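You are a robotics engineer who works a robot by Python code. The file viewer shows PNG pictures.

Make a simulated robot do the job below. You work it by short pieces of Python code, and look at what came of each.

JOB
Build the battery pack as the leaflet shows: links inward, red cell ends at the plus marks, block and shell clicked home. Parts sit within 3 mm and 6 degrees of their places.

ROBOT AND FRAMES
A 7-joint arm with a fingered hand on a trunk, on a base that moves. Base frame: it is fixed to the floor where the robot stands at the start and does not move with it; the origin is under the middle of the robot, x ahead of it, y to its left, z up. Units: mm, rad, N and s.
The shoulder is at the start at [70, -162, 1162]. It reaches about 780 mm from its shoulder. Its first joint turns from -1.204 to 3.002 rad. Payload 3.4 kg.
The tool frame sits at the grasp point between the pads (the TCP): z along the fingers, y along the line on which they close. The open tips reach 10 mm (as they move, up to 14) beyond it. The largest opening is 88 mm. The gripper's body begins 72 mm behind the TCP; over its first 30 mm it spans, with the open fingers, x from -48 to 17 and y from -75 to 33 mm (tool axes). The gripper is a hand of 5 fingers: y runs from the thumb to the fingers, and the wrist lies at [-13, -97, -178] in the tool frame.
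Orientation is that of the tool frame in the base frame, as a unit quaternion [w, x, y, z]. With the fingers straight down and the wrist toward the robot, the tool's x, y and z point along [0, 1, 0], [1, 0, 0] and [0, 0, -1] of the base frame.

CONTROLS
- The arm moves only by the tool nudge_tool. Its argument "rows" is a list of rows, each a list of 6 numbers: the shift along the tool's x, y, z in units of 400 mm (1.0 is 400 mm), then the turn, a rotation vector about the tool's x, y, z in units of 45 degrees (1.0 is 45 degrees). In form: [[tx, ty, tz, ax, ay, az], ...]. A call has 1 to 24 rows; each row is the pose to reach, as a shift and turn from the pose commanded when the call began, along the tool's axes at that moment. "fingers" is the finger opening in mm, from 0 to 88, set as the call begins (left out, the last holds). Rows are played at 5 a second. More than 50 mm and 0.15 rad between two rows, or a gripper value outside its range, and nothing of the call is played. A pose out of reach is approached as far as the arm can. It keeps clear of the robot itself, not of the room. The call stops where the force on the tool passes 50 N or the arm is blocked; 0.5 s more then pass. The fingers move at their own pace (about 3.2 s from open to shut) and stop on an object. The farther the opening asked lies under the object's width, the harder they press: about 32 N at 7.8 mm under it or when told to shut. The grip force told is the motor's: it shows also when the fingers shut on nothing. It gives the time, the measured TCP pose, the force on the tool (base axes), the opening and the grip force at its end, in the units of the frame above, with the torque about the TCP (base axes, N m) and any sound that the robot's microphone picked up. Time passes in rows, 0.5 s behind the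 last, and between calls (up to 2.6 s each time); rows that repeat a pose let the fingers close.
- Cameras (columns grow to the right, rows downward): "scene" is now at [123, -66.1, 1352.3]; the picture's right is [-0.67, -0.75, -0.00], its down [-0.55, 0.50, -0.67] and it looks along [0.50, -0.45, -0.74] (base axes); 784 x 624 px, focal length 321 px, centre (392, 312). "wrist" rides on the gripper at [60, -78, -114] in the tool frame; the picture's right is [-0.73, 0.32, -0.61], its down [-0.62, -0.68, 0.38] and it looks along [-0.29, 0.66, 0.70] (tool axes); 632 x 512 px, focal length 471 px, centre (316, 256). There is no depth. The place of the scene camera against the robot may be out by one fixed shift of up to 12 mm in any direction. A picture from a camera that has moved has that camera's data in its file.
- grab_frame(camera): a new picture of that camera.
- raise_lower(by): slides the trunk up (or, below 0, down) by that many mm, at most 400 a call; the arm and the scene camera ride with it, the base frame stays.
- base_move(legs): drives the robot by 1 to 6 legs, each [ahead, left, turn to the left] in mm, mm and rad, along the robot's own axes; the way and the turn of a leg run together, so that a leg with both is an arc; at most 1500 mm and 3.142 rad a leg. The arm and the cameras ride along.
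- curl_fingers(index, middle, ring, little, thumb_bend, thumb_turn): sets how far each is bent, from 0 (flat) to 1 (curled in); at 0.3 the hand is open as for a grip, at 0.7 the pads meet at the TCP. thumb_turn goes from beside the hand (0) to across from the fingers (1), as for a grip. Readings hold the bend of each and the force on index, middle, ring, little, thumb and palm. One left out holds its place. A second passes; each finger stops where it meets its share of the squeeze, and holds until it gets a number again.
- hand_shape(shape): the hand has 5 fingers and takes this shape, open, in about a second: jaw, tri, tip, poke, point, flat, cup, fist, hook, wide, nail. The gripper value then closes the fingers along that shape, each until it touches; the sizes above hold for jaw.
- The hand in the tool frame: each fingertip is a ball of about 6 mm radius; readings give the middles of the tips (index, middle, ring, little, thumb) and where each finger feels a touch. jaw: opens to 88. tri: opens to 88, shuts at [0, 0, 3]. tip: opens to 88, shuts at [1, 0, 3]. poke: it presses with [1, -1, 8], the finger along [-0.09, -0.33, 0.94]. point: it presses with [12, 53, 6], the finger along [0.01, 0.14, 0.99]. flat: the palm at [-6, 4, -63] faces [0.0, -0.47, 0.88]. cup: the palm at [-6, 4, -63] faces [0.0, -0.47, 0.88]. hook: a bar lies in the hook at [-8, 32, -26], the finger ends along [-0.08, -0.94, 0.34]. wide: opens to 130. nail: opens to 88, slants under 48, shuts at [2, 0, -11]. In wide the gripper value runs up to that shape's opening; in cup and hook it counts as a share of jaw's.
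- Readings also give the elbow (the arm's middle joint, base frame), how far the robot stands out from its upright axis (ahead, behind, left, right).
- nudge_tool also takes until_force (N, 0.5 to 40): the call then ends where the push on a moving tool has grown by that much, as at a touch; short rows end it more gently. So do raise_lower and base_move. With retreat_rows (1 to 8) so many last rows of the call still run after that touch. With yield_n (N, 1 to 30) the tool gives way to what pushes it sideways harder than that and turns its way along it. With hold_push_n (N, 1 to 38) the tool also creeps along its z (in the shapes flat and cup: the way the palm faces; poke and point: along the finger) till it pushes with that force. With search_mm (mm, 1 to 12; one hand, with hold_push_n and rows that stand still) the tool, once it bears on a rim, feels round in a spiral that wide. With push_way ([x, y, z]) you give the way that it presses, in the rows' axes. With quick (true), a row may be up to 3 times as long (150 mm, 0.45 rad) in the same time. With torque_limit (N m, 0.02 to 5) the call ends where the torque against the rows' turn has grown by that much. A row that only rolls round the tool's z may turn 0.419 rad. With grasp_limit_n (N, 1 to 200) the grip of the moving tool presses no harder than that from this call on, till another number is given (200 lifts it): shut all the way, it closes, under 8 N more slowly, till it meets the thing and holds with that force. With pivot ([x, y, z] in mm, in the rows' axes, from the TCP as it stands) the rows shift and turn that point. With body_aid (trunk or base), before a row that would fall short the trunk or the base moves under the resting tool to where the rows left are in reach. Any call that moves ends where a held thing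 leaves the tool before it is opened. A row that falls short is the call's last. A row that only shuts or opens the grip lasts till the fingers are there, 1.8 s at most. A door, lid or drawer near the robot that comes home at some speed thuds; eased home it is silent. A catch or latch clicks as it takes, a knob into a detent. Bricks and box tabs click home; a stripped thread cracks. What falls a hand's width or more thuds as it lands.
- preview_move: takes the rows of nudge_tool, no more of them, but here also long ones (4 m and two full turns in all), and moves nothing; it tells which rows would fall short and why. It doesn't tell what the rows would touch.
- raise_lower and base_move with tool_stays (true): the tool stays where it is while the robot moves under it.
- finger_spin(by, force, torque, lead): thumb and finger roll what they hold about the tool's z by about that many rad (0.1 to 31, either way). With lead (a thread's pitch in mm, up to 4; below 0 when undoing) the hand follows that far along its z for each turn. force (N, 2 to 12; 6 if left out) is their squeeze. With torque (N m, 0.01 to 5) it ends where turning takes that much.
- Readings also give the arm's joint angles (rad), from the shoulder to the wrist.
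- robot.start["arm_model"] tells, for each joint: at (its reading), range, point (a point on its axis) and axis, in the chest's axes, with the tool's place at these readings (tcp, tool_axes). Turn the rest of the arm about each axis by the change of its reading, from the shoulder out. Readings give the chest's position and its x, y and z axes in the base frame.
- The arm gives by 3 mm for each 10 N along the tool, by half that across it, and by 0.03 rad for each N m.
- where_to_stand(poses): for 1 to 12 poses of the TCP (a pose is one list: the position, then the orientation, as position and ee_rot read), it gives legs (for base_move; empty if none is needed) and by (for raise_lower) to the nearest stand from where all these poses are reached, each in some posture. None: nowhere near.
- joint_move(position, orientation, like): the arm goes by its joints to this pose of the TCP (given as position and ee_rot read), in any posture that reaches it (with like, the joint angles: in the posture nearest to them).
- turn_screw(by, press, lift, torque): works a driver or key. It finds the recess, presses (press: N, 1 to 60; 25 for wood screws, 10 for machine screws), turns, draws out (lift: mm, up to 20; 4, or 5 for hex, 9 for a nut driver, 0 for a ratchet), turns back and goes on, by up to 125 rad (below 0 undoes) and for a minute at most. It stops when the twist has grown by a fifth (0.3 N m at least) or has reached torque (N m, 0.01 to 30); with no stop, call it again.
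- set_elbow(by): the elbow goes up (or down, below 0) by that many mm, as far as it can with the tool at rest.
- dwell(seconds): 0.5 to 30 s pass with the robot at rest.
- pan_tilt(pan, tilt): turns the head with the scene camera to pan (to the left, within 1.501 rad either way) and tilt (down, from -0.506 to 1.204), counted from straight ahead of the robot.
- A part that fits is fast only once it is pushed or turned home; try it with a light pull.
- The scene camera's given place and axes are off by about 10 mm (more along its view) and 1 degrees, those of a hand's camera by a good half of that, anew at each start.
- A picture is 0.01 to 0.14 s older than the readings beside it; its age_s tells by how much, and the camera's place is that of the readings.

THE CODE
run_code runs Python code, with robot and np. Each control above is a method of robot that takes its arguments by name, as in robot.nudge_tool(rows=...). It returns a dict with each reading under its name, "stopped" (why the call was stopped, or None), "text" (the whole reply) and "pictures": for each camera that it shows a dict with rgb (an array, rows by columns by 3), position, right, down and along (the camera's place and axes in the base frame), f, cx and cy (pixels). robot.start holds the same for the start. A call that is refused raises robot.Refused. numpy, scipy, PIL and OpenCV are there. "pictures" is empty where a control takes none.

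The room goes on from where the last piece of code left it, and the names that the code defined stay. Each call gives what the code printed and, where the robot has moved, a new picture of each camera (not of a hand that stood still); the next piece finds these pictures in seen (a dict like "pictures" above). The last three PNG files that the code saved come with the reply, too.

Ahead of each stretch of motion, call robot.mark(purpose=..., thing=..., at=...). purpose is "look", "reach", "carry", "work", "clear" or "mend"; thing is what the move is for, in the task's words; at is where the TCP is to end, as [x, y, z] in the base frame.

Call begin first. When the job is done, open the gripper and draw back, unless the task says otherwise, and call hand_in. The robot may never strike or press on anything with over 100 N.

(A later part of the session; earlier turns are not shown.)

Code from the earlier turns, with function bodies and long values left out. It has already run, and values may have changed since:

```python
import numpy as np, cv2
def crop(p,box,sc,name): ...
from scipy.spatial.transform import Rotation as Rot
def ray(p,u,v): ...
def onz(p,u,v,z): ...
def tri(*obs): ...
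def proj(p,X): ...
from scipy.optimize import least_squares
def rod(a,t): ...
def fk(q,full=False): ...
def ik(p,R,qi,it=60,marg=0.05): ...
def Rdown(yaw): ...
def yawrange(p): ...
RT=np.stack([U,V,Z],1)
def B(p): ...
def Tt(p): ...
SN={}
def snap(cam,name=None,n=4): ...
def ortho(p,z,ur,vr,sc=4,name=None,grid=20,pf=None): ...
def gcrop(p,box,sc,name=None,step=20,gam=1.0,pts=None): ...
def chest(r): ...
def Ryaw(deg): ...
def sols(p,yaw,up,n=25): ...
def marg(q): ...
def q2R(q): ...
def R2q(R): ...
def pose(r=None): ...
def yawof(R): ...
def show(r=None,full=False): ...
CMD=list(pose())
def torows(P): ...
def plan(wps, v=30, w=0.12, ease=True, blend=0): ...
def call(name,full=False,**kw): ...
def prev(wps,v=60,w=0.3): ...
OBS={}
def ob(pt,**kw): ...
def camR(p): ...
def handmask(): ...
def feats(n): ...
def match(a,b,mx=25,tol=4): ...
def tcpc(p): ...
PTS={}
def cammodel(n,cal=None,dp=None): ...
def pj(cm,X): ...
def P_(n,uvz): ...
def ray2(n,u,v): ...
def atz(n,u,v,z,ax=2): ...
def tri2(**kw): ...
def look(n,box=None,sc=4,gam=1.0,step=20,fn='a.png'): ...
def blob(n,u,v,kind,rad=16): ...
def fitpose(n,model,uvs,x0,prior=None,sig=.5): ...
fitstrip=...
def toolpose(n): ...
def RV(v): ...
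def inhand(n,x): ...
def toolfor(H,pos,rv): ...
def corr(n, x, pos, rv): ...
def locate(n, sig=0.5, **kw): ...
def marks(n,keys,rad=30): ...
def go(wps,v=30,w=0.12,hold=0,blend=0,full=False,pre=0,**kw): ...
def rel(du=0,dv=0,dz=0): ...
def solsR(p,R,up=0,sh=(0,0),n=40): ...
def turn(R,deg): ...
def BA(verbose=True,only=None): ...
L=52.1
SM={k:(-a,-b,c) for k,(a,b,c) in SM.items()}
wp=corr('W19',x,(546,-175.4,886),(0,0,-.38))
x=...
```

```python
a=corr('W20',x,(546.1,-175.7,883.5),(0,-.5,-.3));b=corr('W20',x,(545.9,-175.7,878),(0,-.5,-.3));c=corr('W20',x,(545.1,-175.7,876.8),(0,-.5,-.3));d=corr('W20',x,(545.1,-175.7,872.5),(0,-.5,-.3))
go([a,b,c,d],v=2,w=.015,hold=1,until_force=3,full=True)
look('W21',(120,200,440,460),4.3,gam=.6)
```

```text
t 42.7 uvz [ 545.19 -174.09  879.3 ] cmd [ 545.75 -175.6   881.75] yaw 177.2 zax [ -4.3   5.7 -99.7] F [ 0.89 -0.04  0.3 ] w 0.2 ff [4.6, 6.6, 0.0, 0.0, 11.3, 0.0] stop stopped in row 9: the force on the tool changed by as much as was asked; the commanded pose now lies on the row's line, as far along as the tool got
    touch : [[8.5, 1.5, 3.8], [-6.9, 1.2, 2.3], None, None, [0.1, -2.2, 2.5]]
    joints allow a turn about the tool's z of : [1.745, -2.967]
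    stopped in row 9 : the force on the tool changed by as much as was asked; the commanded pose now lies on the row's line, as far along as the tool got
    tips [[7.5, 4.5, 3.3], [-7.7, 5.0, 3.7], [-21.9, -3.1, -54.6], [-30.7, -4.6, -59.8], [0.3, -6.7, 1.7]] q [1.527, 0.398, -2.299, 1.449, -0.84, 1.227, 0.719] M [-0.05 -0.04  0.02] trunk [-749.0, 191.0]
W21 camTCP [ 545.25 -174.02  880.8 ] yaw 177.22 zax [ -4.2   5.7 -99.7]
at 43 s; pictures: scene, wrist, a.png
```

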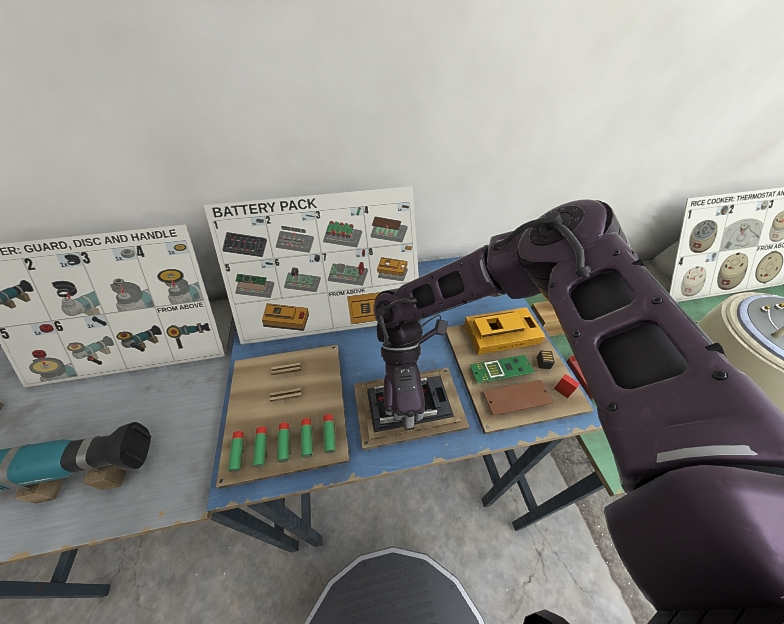

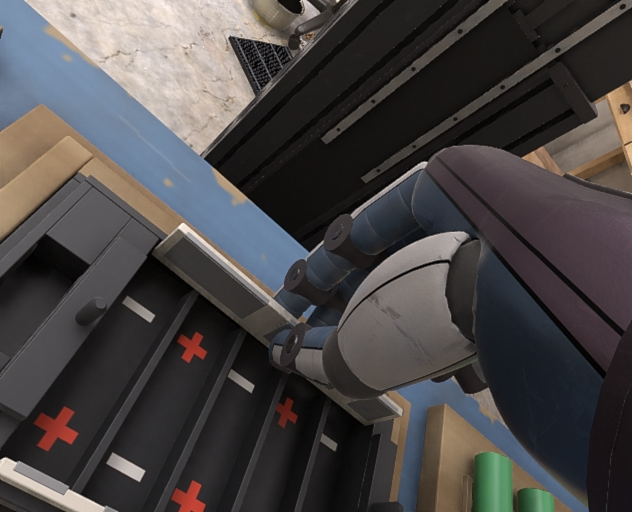

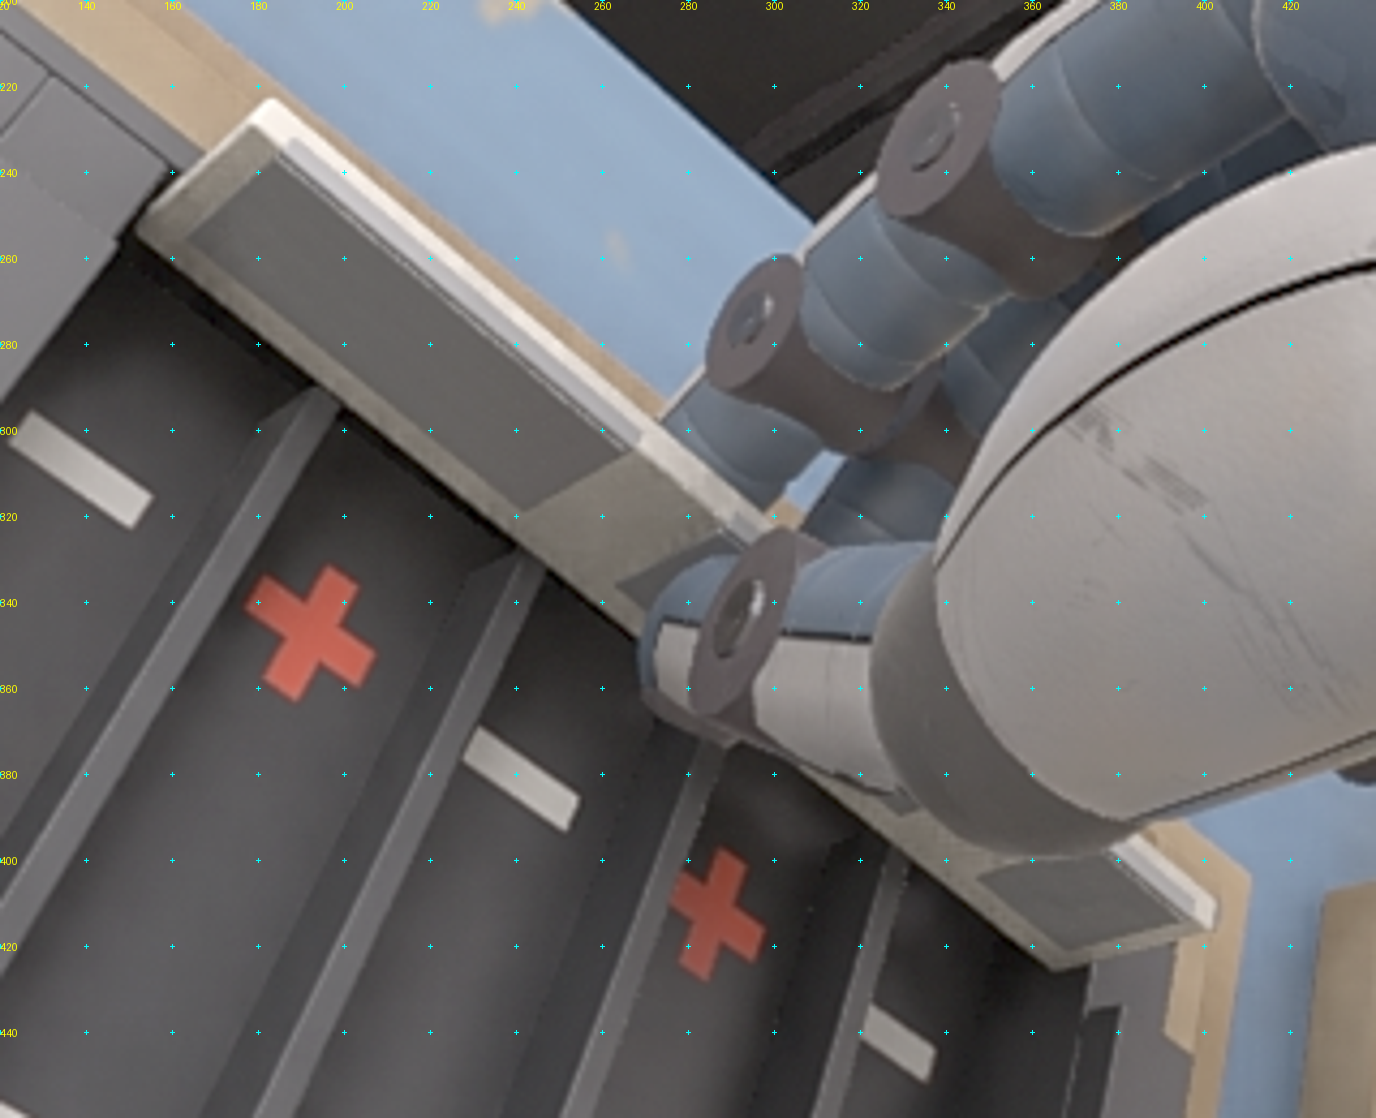

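```python
locate('W21',**marks('W21',['p5','m4','m5','p4','m3']),ledgeNLi=(380.7,433.7))
x=fitstrip('W21',[546,-175,875,0,0,0],TLB=(183,222.3),TLF=(178,229),BLF=(151,253.5),TRB=(403,410),TRF=(402.2,416.7),BRF=(365.7,425.8))
for k in('BLF','BRF'):print(k,x[:3]+RV(x[3:])@SM[k])
pts=[P_('W21',PTS[k]) for k in('rib1N','rib2N','rib3N','rib4N')];print(pts)
gcrop(SN['W21'],(140,210,420,440),5,'a.png',gam=.5,pts=pts,step=0)
```

```text
locate W21 [ 0.25 -0.13  0.64] [0.04 0.01 0.03] res [ 0.   0.1 -0.1  0.   0.2  0.2 -0.2 -0.3 -0.1 -0.1  0.2  0. ] TCP [ 545.51 -174.15  881.44]
fit [ 546.59 -174.92  876.18    0.17   -1.53   -2.43] sd [0.38 0.16 0.52 0.43 0.59 0.35] res [-0.   0.3  0.1 -0.3 -0.1  0.   0.1 -0.2 -0.3  0.3  0.2 -0.1]
BLF [ 546.13 -227.01  867.04]
BRF [ 550.54 -122.91  867.41]
[array([330.45, 392.68]), array([289.36, 361.94]), array([245.07, 328.7 ]), array([195.89, 291.61])]
at 43 s; pictures: a.png
```

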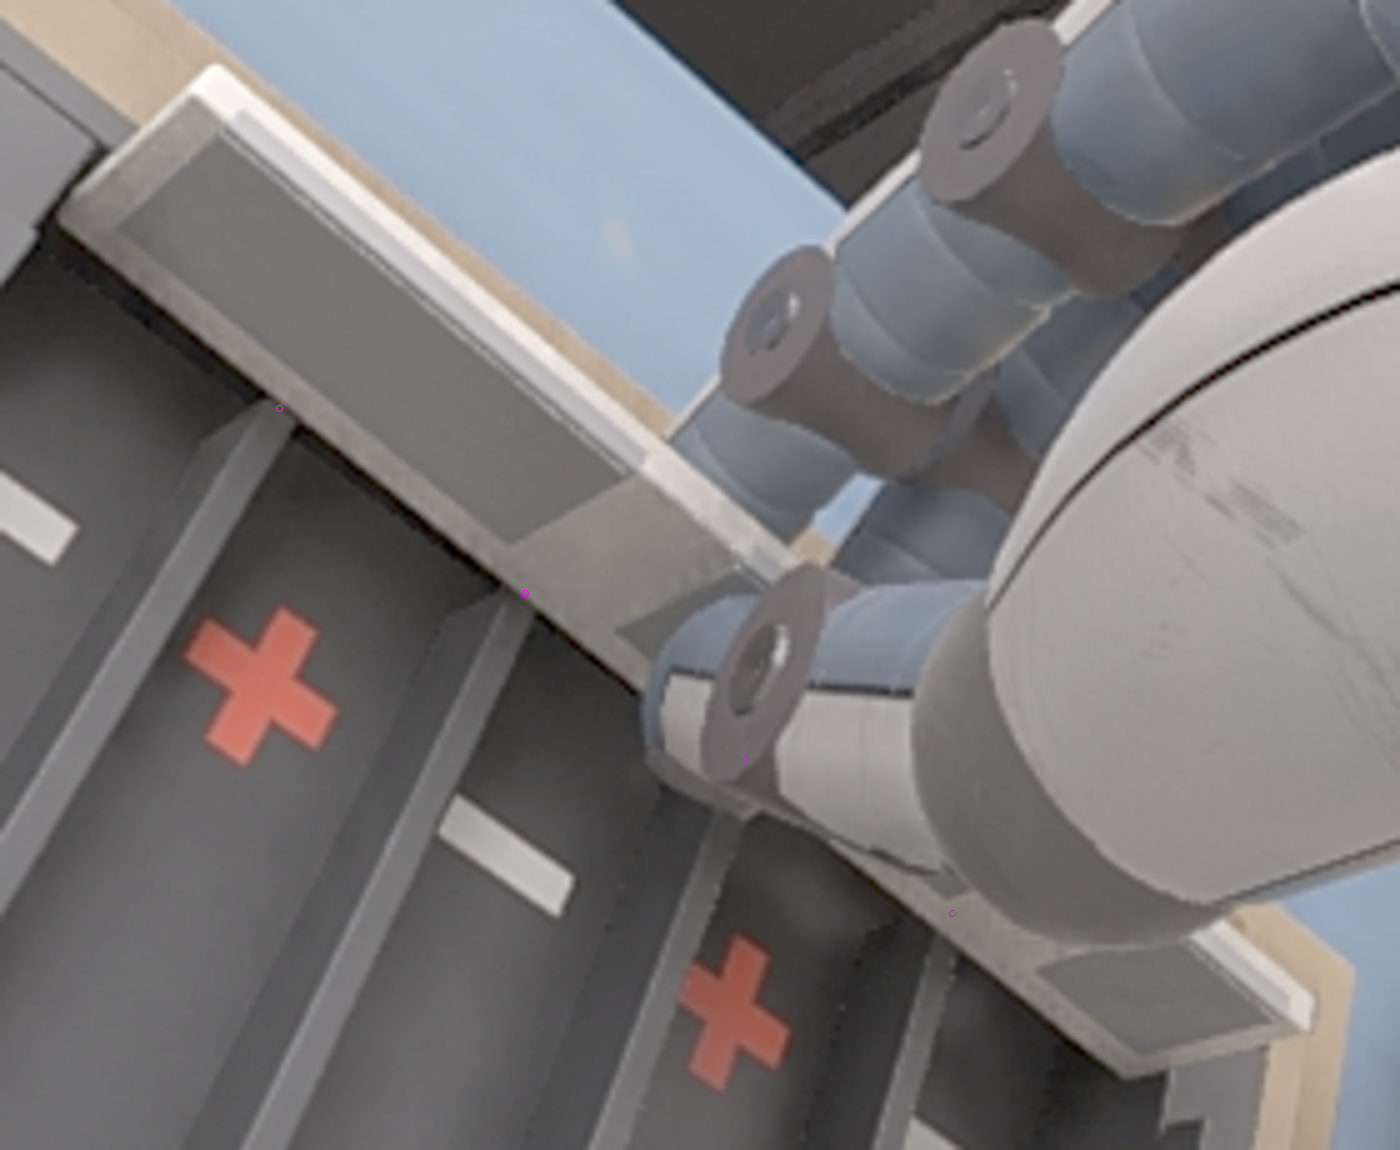

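```python
a=corr('W21',x,(545.6,-175.5,877.3),(0,.5,-1.2));b=corr('W21',x,(544.7,-175.6,877),(0,1.5,-.6));c=corr('W21',x,(544.7,-175.6,873),(0,1.5,-.6))
go([a,b,c],v=1.5,w=.02,hold=1,full=True)
look('W22',(120,200,440,460),4.3,gam=.6)
```

```text
t 44.4 uvz [ 544.02 -174.17  877.8 ] cmd [ 544.11 -176.3   878.61] yaw 178.9 zax [ -9.6   5.4 -99.4] F [ 1.31 -0.74  0.9 ] w 0.2 ff [4.7, 6.9, 0.0, 0.0, 12.1, 0.0] stop None
    touch : [[8.3, 0.9, 2.9], [-6.3, 1.6, 3.1], None, None, [0.5, -2.8, 3.4]]
    joints allow a turn about the tool's z of : [1.745, -3.142]
    tips [[7.5, 4.5, 3.3], [-8.2, 5.1, 2.5], [-21.9, -3.1, -54.6], [-30.7, -4.6, -59.8], [0.3, -6.7, 1.7]] q [1.499, 0.377, -2.292, 1.391, -0.819, 1.293, 0.67] M [ 0.03  0.01 -0.01] trunk [-749.0, 191.0]
W22 camTCP [ 543.81 -174.79  879.84] yaw 178.85 zax [ -9.4   5.6 -99.4]
at 44 s; pictures: scene, wrist, a.png
```

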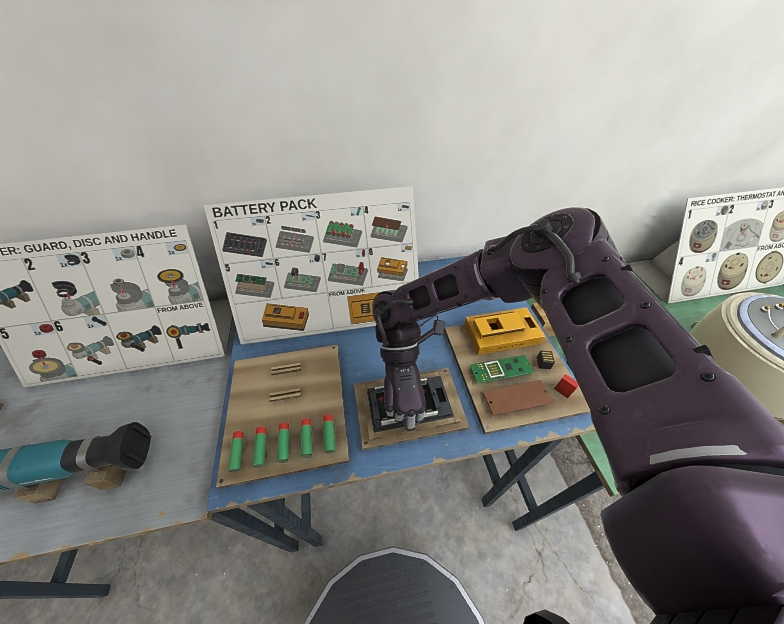

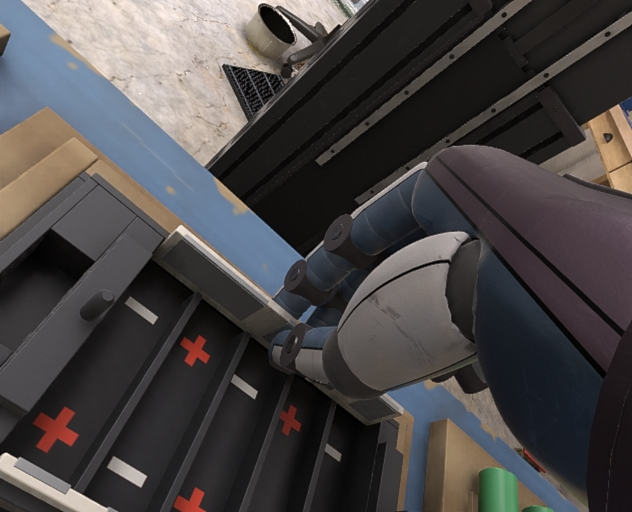

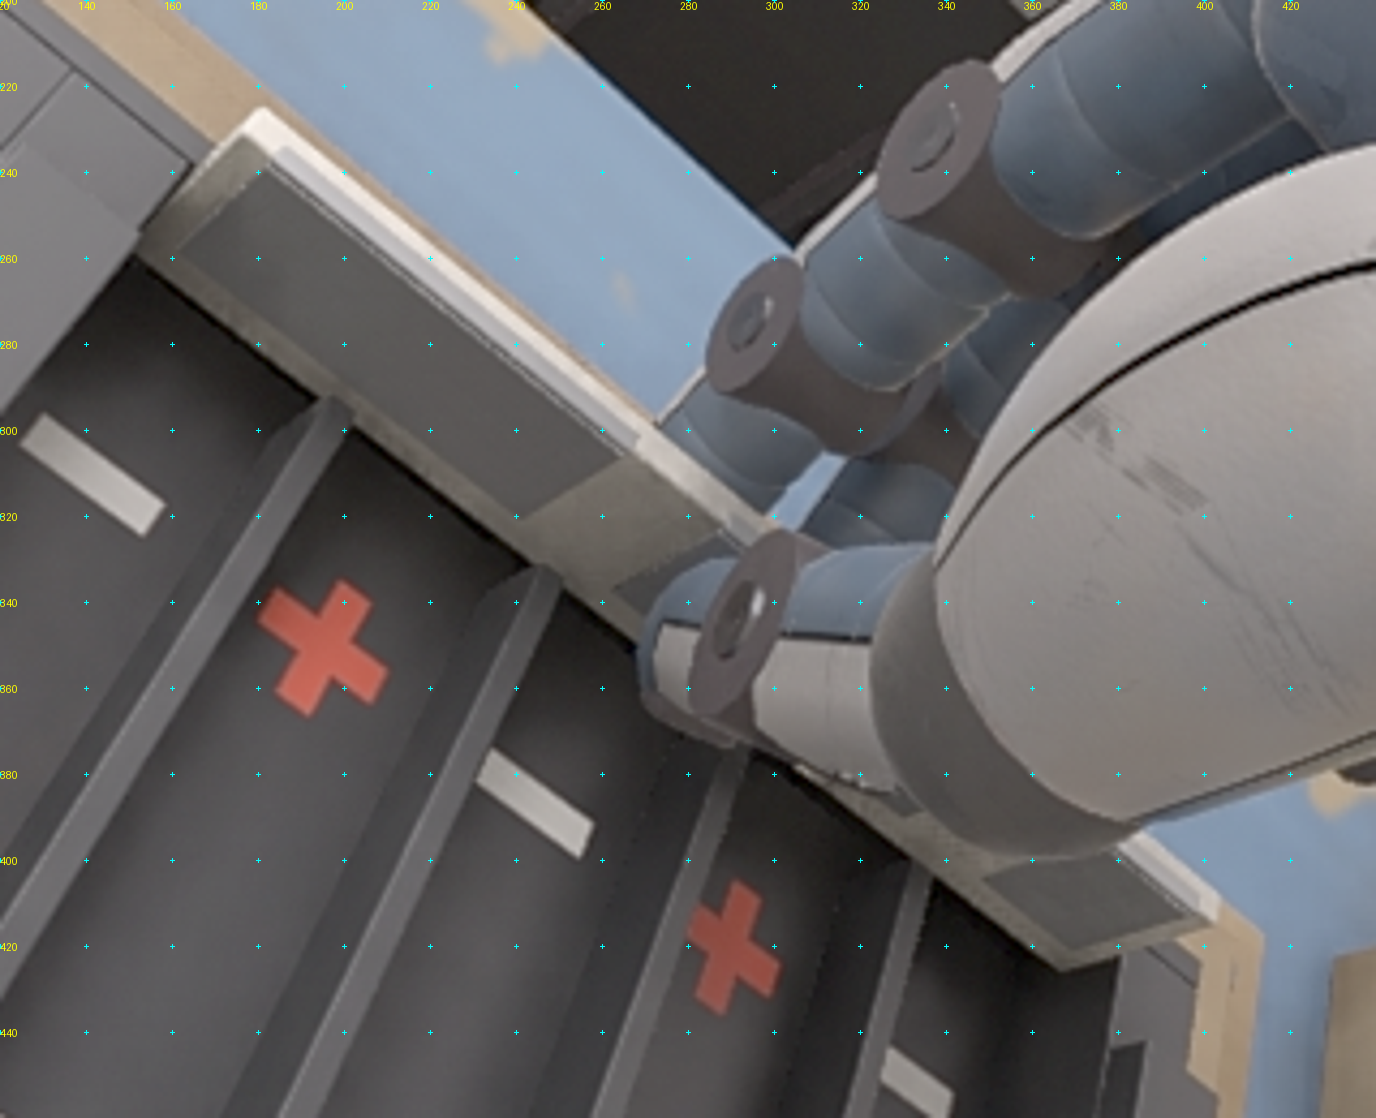

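```python
locate('W22',**marks('W22',['p5','m4','m5','p4']),ledgeNLi=(386.3,442),rib4N=(199.5,293.5))
x=fitstrip('W22',[546,-175,875,0,0,0],TLB=(181.3,224.3),TLF=(176.3,231),BLF=(149.5,256.5),TRB=(403.7,408.5),TRF=(403,415),BRF=(367.3,425.8))
for k in('BLF','BRF'):print(k,x[:3]+RV(x[3:])@SM[k])
pts=[P_('W22',PTS[k]) for k in('rib1N','rib2N','rib3N','rib4N','wallNLin')];print(pts)
gcrop(SN['W22'],(290,360,420,450),10,'a.png',gam=.5,pts=pts,step=0)
```

```text
locate W22 [-0.05 -0.17 -0.78] [ 0.03 -0.    0.04] res [ 0.2  0.1 -0.1 -0.1 -0.1  0.2 -0.3 -0.2  0.1  0.   0.1  0. ] TCP [ 543.76 -174.97  879.06]
fit [ 544.37 -175.46  873.13    1.07   -0.12   -0.57] sd [0.41 0.15 0.5  0.43 0.6  0.38] res [-0.2  0.3  0.2 -0.4  0.   0.1  0.2 -0.3 -0.1  0.4 -0.1 -0.1]
BLF [ 545.37 -227.39  863.16]
BRF [ 546.41 -123.22  865.1 ]
[array([334.39, 400.03]), array([293.08, 367.5 ]), array([248.7 , 332.47]), array([199.62, 293.52]), array([381.54, 416.88])]
at 44 s; pictures: a.png
```

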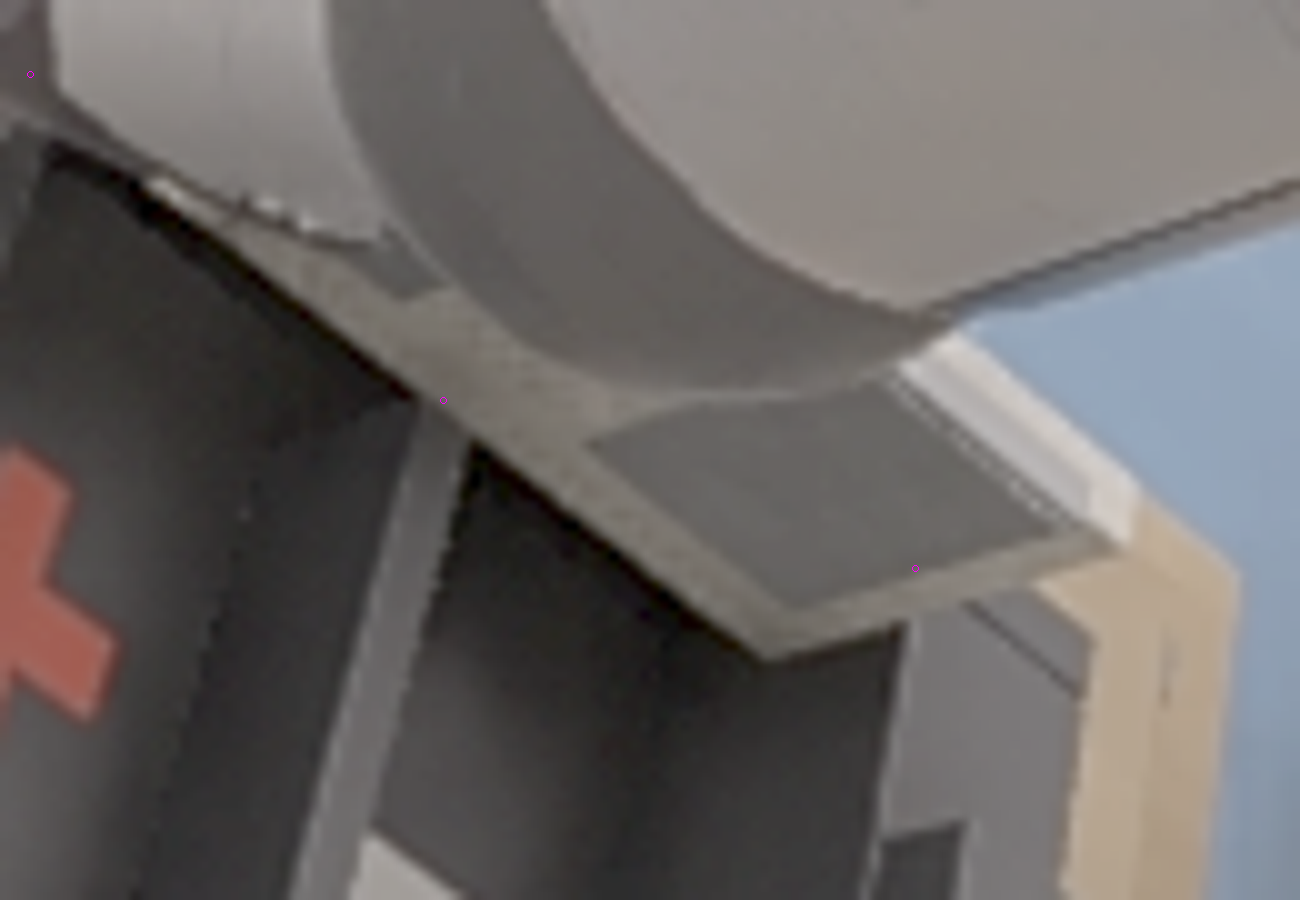

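```python
p_=Tt(CMD[0]);go([(p_+[0,-0.2,-1.5],RT@RV([-.8,0,1.2])@RT.T@CMD[1])],v=1,w=.02,full=True)
look('W23',(120,200,440,460),4.3,gam=.6)
```

```text
t 45.1 uvz [ 543.98 -174.08  877.6 ] cmd [ 544.11 -176.5   877.11] yaw -179.9 zax [ -9.6   4.3 -99.4] F [ 1.67 -1.56  2.8 ] w 0.5 ff [5.3, 8.8, 0.0, 0.0, 12.2, 0.0] stop None
    touch : [[6.6, 0.9, 2.6], [-6.0, 2.0, 4.7], None, None, [-1.1, -3.1, 2.4]]
    joints allow a turn about the tool's z of : [1.745, -3.142]
    tips [[8.0, 4.8, 2.0], [-8.9, 4.9, 2.1], [-21.9, -3.1, -54.6], [-30.7, -4.6, -59.8], [-1.1, -6.3, 2.0]] q [1.501, 0.365, -2.297, 1.389, -0.827, 1.3, 0.672] M [0.   0.   0.01] trunk [-749.0, 191.0]
W23 camTCP [ 541.62 -174.4   877.96] yaw -179.98 zax [ -9.4   4.3 -99.5]
at 45 s; pictures: scene, wrist, a.png
```

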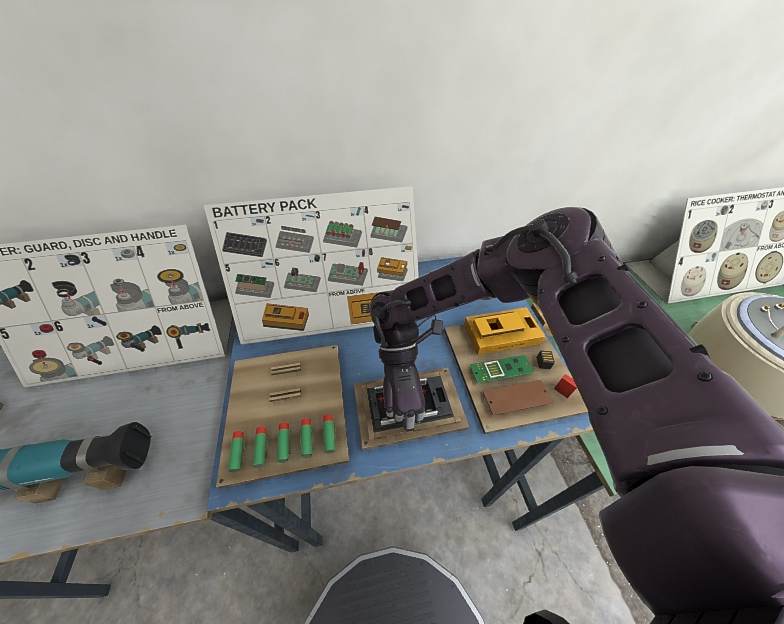

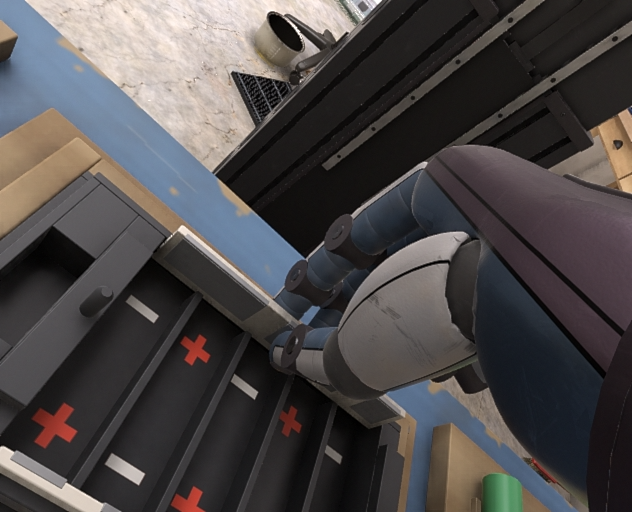

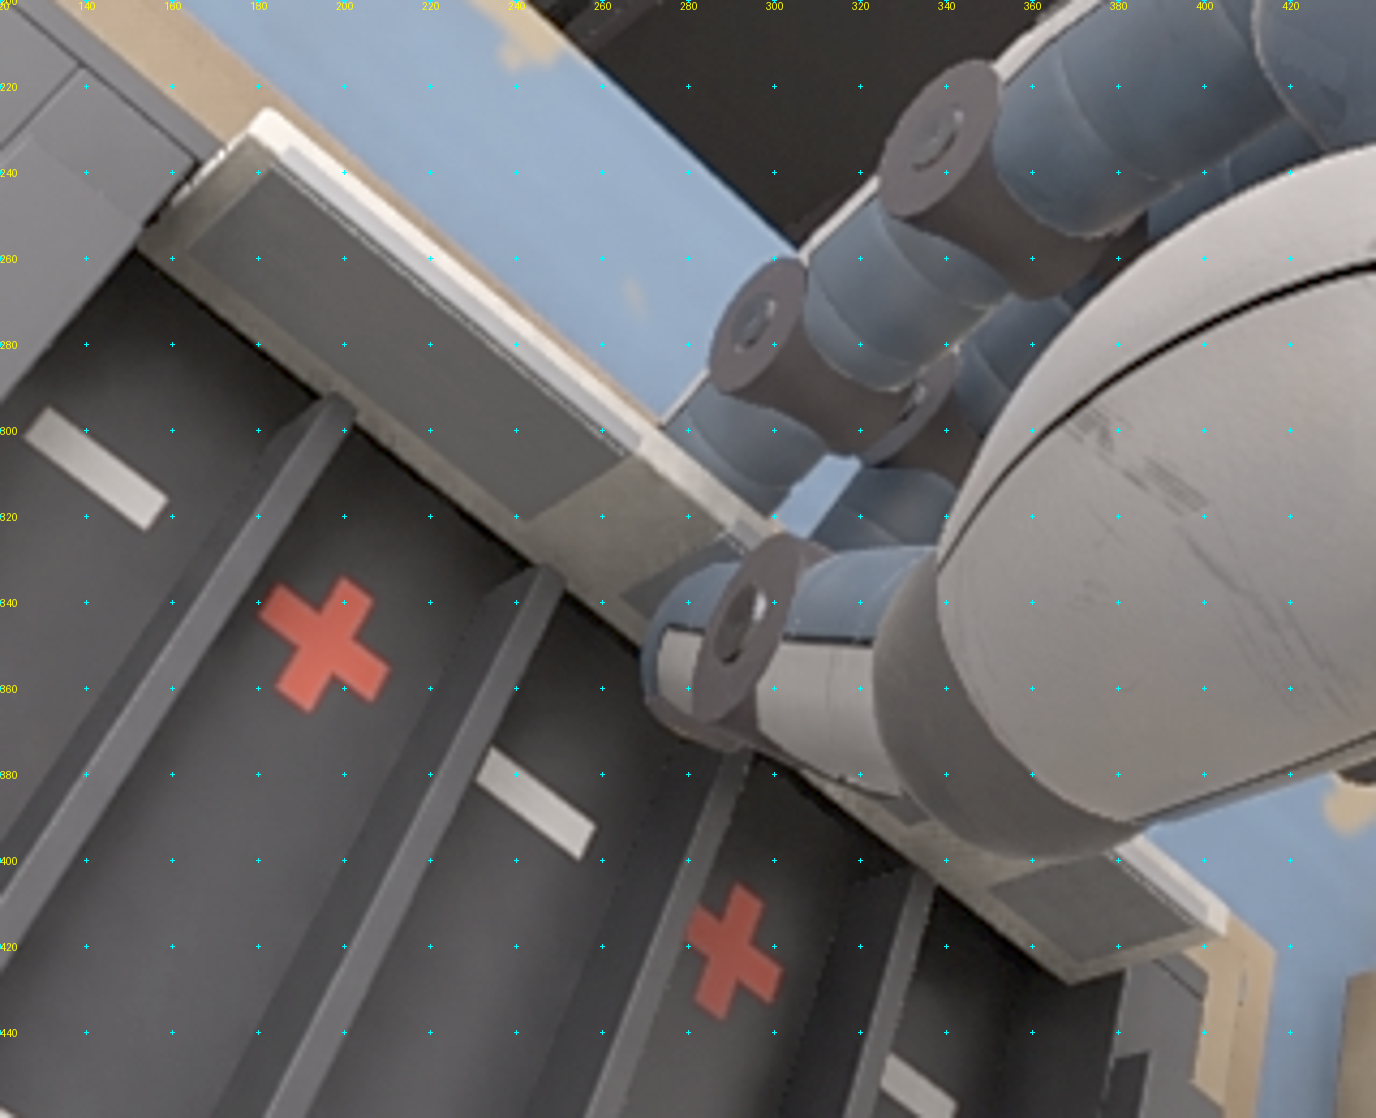

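```python
robot.mark(purpose='clear',thing='near link strip',at=B([544,-176,910]).tolist())
go([rel()],fingers=14,hold=1,full=True)
look('W24',(120,200,440,460),4.3,gam=.6)
```

```text
t 46.3 uvz [ 544.45 -173.65  876.8 ] cmd [ 544.11 -176.5   877.11] yaw 180.0 zax [ -9.2   4.1 -99.5] F [-0.12  0.27  0.2 ] w 14.5 ff [0.0, 0.1, 0.0, 0.0, 0.0, 0.0] stop None
    mean force : [0.35, -0.25, 1.44]
    joints allow a turn about the tool's z of : [1.745, -3.142]
    tips [[8.5, 13.5, 2.6], [-8.2, 13.3, 3.1], [-21.1, -5.0, -48.6], [-30.8, -6.9, -53.6], [-1.0, -13.7, 2.5]] q [1.499, 0.365, -2.299, 1.389, -0.831, 1.297, 0.67] M [0.   0.   0.02] trunk [-749.0, 191.0]
W24 camTCP [ 542.07 -175.2   877.21] yaw -179.90 zax [ -9.3   4.2 -99.5]
at 46 s; pictures: scene, wrist, a.png
```

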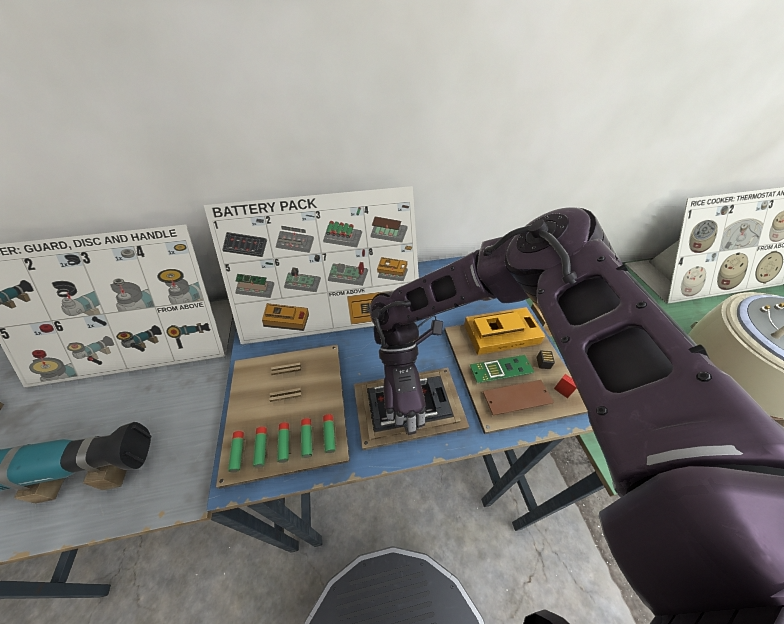

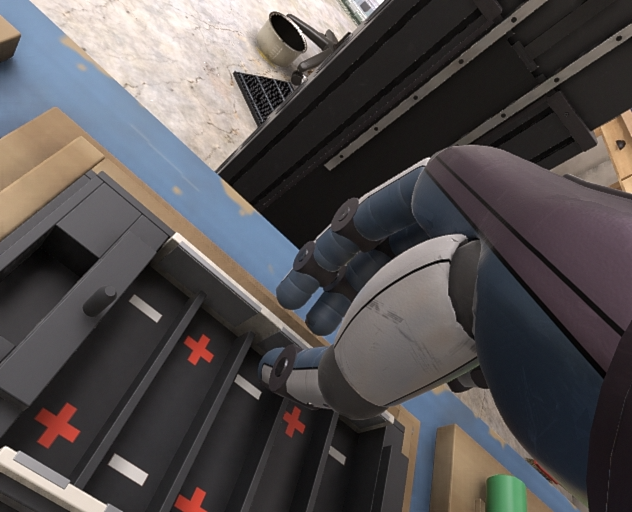

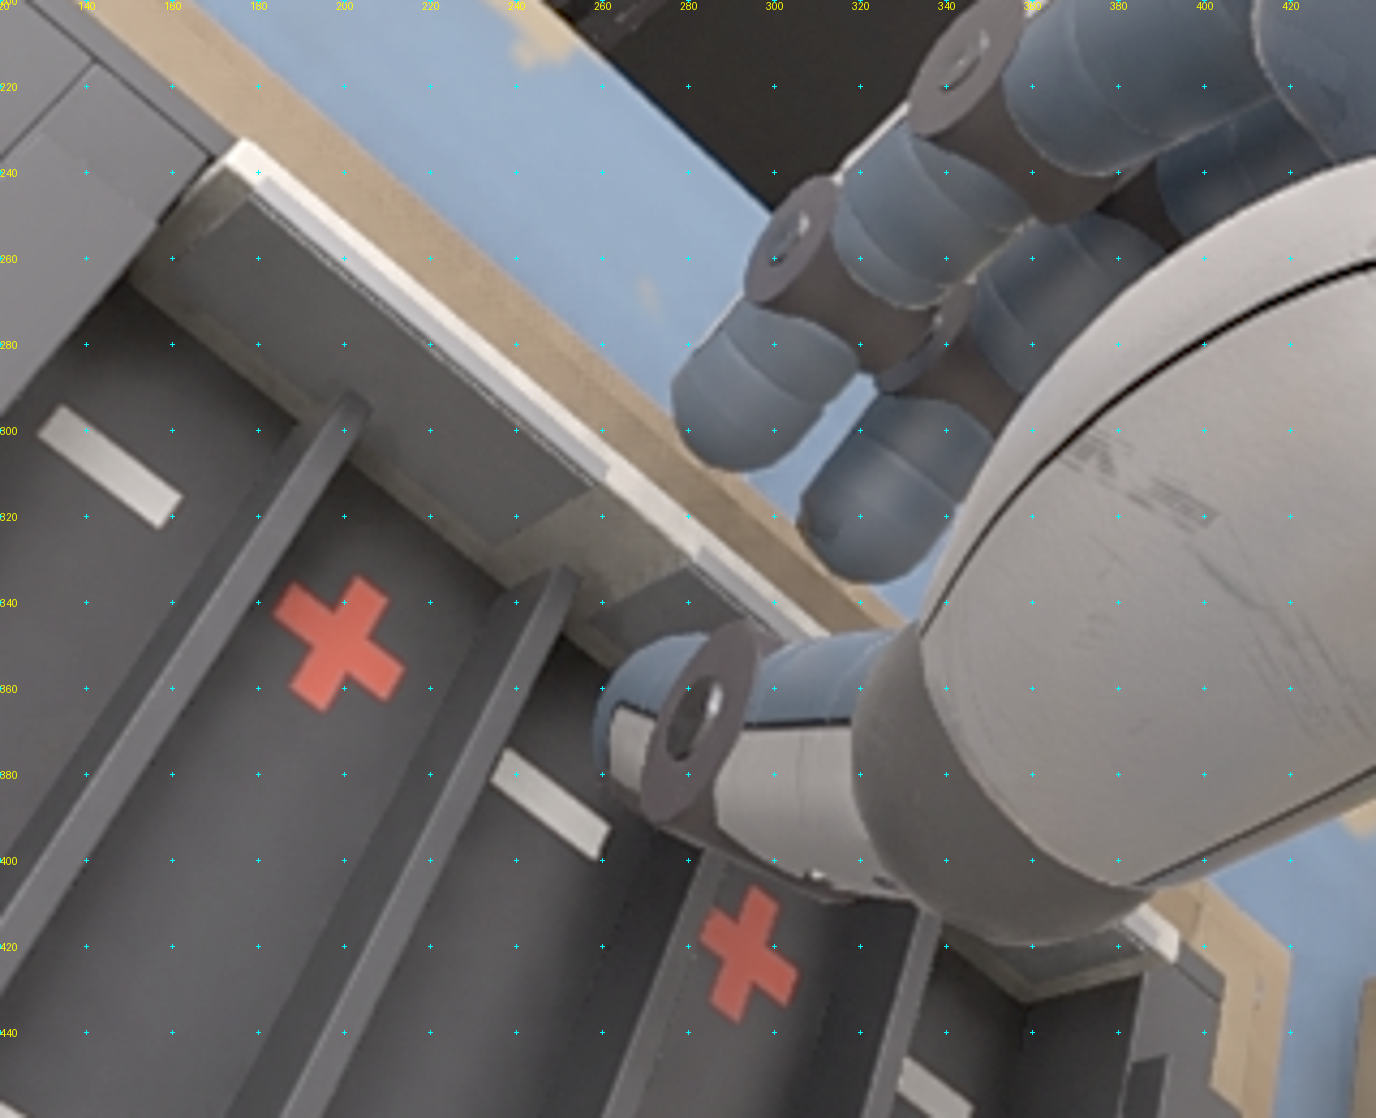

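```python
from scipy.ndimage import map_coordinates,gaussian_filter1d
def cellmaps(n):
    a=SN[n]['rgb'].astype(float)+1;r,g,b=a[...,0],a[...,1],a[...,2]
    G=np.clip(((g-np.maximum(r,b))/(g+8))/.22,0,1);Rr=np.clip(((r-np.maximum(g,b))/(r+8)-.24)/.36,0,1)
    return G,Rr
def samp(M,uv): return map_coordinates(M,[uv[...,1]-.5,uv[...,0]-.5],order=1,mode='nearest')
CD=dict(r=9.1,L=65.3,red=11.5)
def cellgeom(n,x,cd):
    # x: u,v,z,yaw,pitch ; axis points to the red end
    ya,pi=np.radians(x[3:5]);a=np.array([np.cos(ya)*np.cos(pi),np.sin(ya)*np.cos(pi),np.sin(pi)]);c=np.array(x[:3]);r,L=cd['r'],cd['L']
    o=Tt(cammodel(n)[0]);w=o-c;t=w@a;w=w-t*a;D=np.linalg.norm(w);e1=w/D;e2=np.cross(a,e1);ph=np.arccos(r/D)
    P=[];T=[];K=[]
    rad=lambda p:np.cos(p)*e1+np.sin(p)*e2
    for sg in(-1,1):
        for s_ in np.linspace(-L/2+2,L/2-2,24):P.append(c+a*s_+r*rad(sg*ph));T.append(a);K.append(0)
        vis=cd['vis'][sg>0]
        for p in (np.linspace(ph+.15,2*np.pi-ph-.15,14) if vis else np.linspace(-ph+.25,ph-.25,14)):
            P.append(c+a*sg*L/2+r*rad(p));T.append(rad(p+np.pi/2));K.append(0 if not vis else 2)
        if vis:
            for p in np.linspace(-ph+.25,ph-.25,14):P.append(c+a*sg*L/2+r*rad(p));T.append(rad(p+np.pi/2));K.append(0)
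    for p in np.linspace(-ph+.35,ph-.35,14):P.append(c+a*(L/2-cd['red'])+r*rad(p));T.append(rad(p+np.pi/2));K.append(1)
    return np.array(P),np.array(T),np.array(K)
def fitcell(n,x0,prior=None,free=False,rngs=(16,10,6,4,3),name=None,quiet=False):
    G,Rr=cellmaps(n);M=np.clip(G+Rr,0,1);x=np.array(x0,float)
    if free:x=np.r_[x,CD['r'],CD['L'],CD['red']]
    img=SN[n]['rgb'].astype(float)
    for rg in rngs:
        ya=np.radians(x[3]);t=(Tt(cammodel(n)[0])-x[:3])@[np.cos(ya),np.sin(ya),np.radians(x[4])];vis=[t<-CD['L']/2,t>CD['L']/2]
        cdf=lambda x:dict(r=x[5],L=x[6],red=x[7],vis=vis) if free else dict(CD,vis=vis)
        P,T,K=cellgeom(n,x,cdf(x));uv=P_(n,P);tt=P_(n,P+T*.1)-uv;nn=np.stack([-tt[:,1],tt[:,0]],1);nn/=np.linalg.norm(nn,axis=1)[:,None]
        cen=P_(n,x[:3]);nn*=np.sign(((uv-cen)*nn).sum(1))[:,None]
        ss=np.arange(-rg-3,rg+3.01,.25);Q=uv[:,None]+nn[:,None]*ss[None,:,None]
        pm=samp(M,Q);pg=samp(G,Q);pr=samp(Rr,Q);col=np.stack([samp(img[...,k],Q) for k in range(3)],-1)
        gr=np.linalg.norm(gaussian_filter1d(col,2.5,axis=1,order=1),axis=-1)
        tg=np.zeros_like(uv);ok=np.zeros(len(uv),bool)
        for i in range(len(uv)):
            sc=pm[i,:-20]-pm[i,20:] if K[i]!=1 else np.minimum(pg[i,:-20],pr[i,20:])
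            j=np.argmax(gaussian_filter1d(sc,5))
            if sc[j]<.6:continue
            j+=10;j2=j-7+np.argmax(gr[i,j-7:j+8])
            if not(2<Q[i,j2,0]<630 and 2<Q[i,j2,1]<510):continue
            tg[i]=Q[i,j2];ok[i]=True
        def f(x):
            e=((P_(n,cellgeom(n,x,cdf(x))[0])-tg)*nn).sum(1)[ok]/.5
            return e if prior is None else np.r_[e,np.repeat(prior(x),25)/5]
        o=least_squares(f,x,loss='cauchy',f_scale=max(1.2,rg/3));x=o.x
    sd=np.sqrt(np.diag(np.linalg.pinv(o.jac.T@o.jac)));e=o.fun[:ok.sum()]*.5
    if not quiet:print('cell',n,x,'sd',sd.round(1),'inl',int((abs(e)<1).sum()),'/',ok.sum())
    if name:
        uv=P_(n,cellgeom(n,x,cdf(x))[0]);lo=np.maximum(uv.min(0)-45,0).astype(int);hi=np.minimum(uv.max(0)+45,[632,512]).astype(int)
        gcrop(SN[n],(lo[0],lo[1],hi[0],hi[1]),min(1000/(hi-lo).max(),6),name,step=0,gam=.7,pts=uv)
    return x
for n,uv in [('W18',(297,145)),('W18',(279,165)),('W18',(257,189)),('W18',(229,218)),('W1',(34,433))]:
    c=atz(n,*uv,864);print(c)
    fitcell(n,[*c,0,0],prior=lambda x:[(x[2]-864)/.2,x[4]/.2],free=True,rngs=(6,4,3),name='a.png' if uv[0]==229 else None)
for n,uv in [('W0',(264,351)),('W0',(283,383)),('W0',(343,479))]:
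    c=atz(n,*uv,864);fitcell(n,[*c,0,0],prior=lambda x:[(x[2]-864)/.2,x[4]/.2],free=True,rngs=(6,4,3))
```

```text
[551.68 131.06 864.  ]
cell W18 [552.79 130.54 864.    -1.03  -0.01   8.89  63.76  12.  ] sd [0.1 0.4 0.2 0.6 0.2 0.1 0.3 0.2] inl 83 / 87
[551.56  91.09 864.  ]
cell W18 [552.44  90.37 864.    -0.63   0.     8.81  63.54  11.96] sd [0.1 0.3 0.2 0.5 0.2 0.1 0.2 0.2] inl 86 / 88
[551.23  50.68 864.  ]
cell W18 [551.78  49.91 864.    -0.31  -0.02   9.37  63.38  11.78] sd [0.1 0.3 0.2 0.5 0.2 0.1 0.2 0.2] inl 72 / 89
[550.29   9.74 864.  ]
cell W18 [551.32   9.56 864.    -0.49   0.03   9.09  63.16  11.57] sd [0.1 0.3 0.2 0.5 0.2 0.1 0.2 0.2] inl 76 / 89
[550.45 -31.03 864.  ]
code44:12: RuntimeWarning: invalid value encountered in arccos
  o=Tt(cammodel(n)[0]);w=o-c;t=w@a;w=w-t*a;D=np.linalg.norm(w);e1=w/D;e2=np.cross(a,e1);ph=np.arccos(r/D)
cell W1 [550.73 -29.07 864.    -0.79   0.02   9.24  63.78  11.8 ] sd [0.1 0.1 0.2 0.2 0.2 0.1 0.2 0.2] inl 73 / 80
cell W0 [550.51 131.02 864.    -0.99  -0.01   9.23  64.23  11.03] sd [0.3 0.1 0.2 0.3 0.2 0.1 0.4 0.4] inl 76 / 86
cell W0 [550.05  91.15 864.    -0.72  -0.01   9.31  64.3   11.19] sd [0.3 0.1 0.2 0.3 0.2 0.1 0.4 0.3] inl 75 / 86
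cell W0 [548.71 -28.2  864.    -0.68  -0.01   9.22  64.08  11.07] sd [0.2 0.1 0.2 0.4 0.2 0.1 0.4 0.3] inl 72 / 83
at 46 s; pictures: a.png
```

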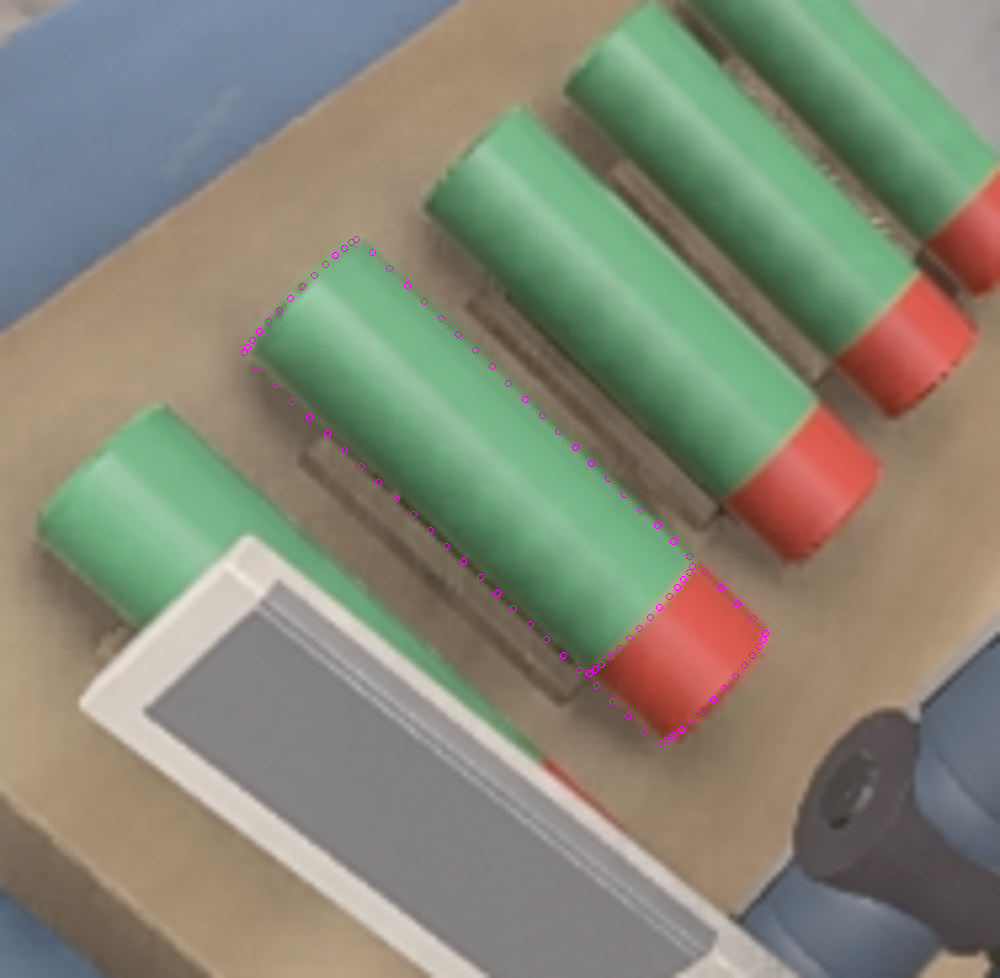

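```python
CD.update(r=9.05,L=64,red=11.7)
def prevl(wps):
    # long rows, yaw-only with unwrapped angle
    P=[];pv=np.zeros(3)
    for p,R in wps:
        R=Ryaw(R) if np.ndim(R)==0 else R
        rv=Rot.from_matrix(CMD[1].T@R).as_rotvec();a=np.linalg.norm(rv)
        if a>1e-6:
            alt=rv*(a-2*np.pi)/a
            if np.linalg.norm(alt-pv)<np.linalg.norm(rv-pv):rv=alt
        pv=rv;P.append((B(p),R,rv))
    r=robot.preview_move(rows=torows(P));print(r['text'].split('fingertips')[0])
up=rel(0,0,40)
prevl([up,((551,-30,910),270),((551,-30,866),270)])
pk=[up,((551,-30,910),90),((551,-30,866),90),((551,-30,910),90)]
prevl(pk+[((570,-120,930),180),((580,-154,910),270),((580,-154,874),270)])
prevl(pk+[((570,-120,930),180),((580,-197,910),270),((580,-197,874),270)])
prevl(pk+[((570,-120,930),0),((580,-154,910),-90),((580,-154,874),-90)])
prevl(pk+[((570,-120,930),0),((580,-197,910),-90),((580,-197,874),-90)])
```

```text
every row is in reach

every row is in reach

every row is in reach

would fall short: row 6, 7 (row 6: joint 6, 7 at its end (1 is at the shoulder); short by 12.0 mm and 0.489 rad; another posture of the arm reaches the last pose; with body_aid the robot looks for a place from which the rows are in reach)

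would fall short: row 6, 7 (row 6: joint 6, 7 at its end (1 is at the shoulder); short by 21.0 mm and 0.419 rad; another posture of the arm reaches the last pose; with body_aid the robot looks for a place from which the rows are in reach)
at 46 s; pictures: scene, wrist
```

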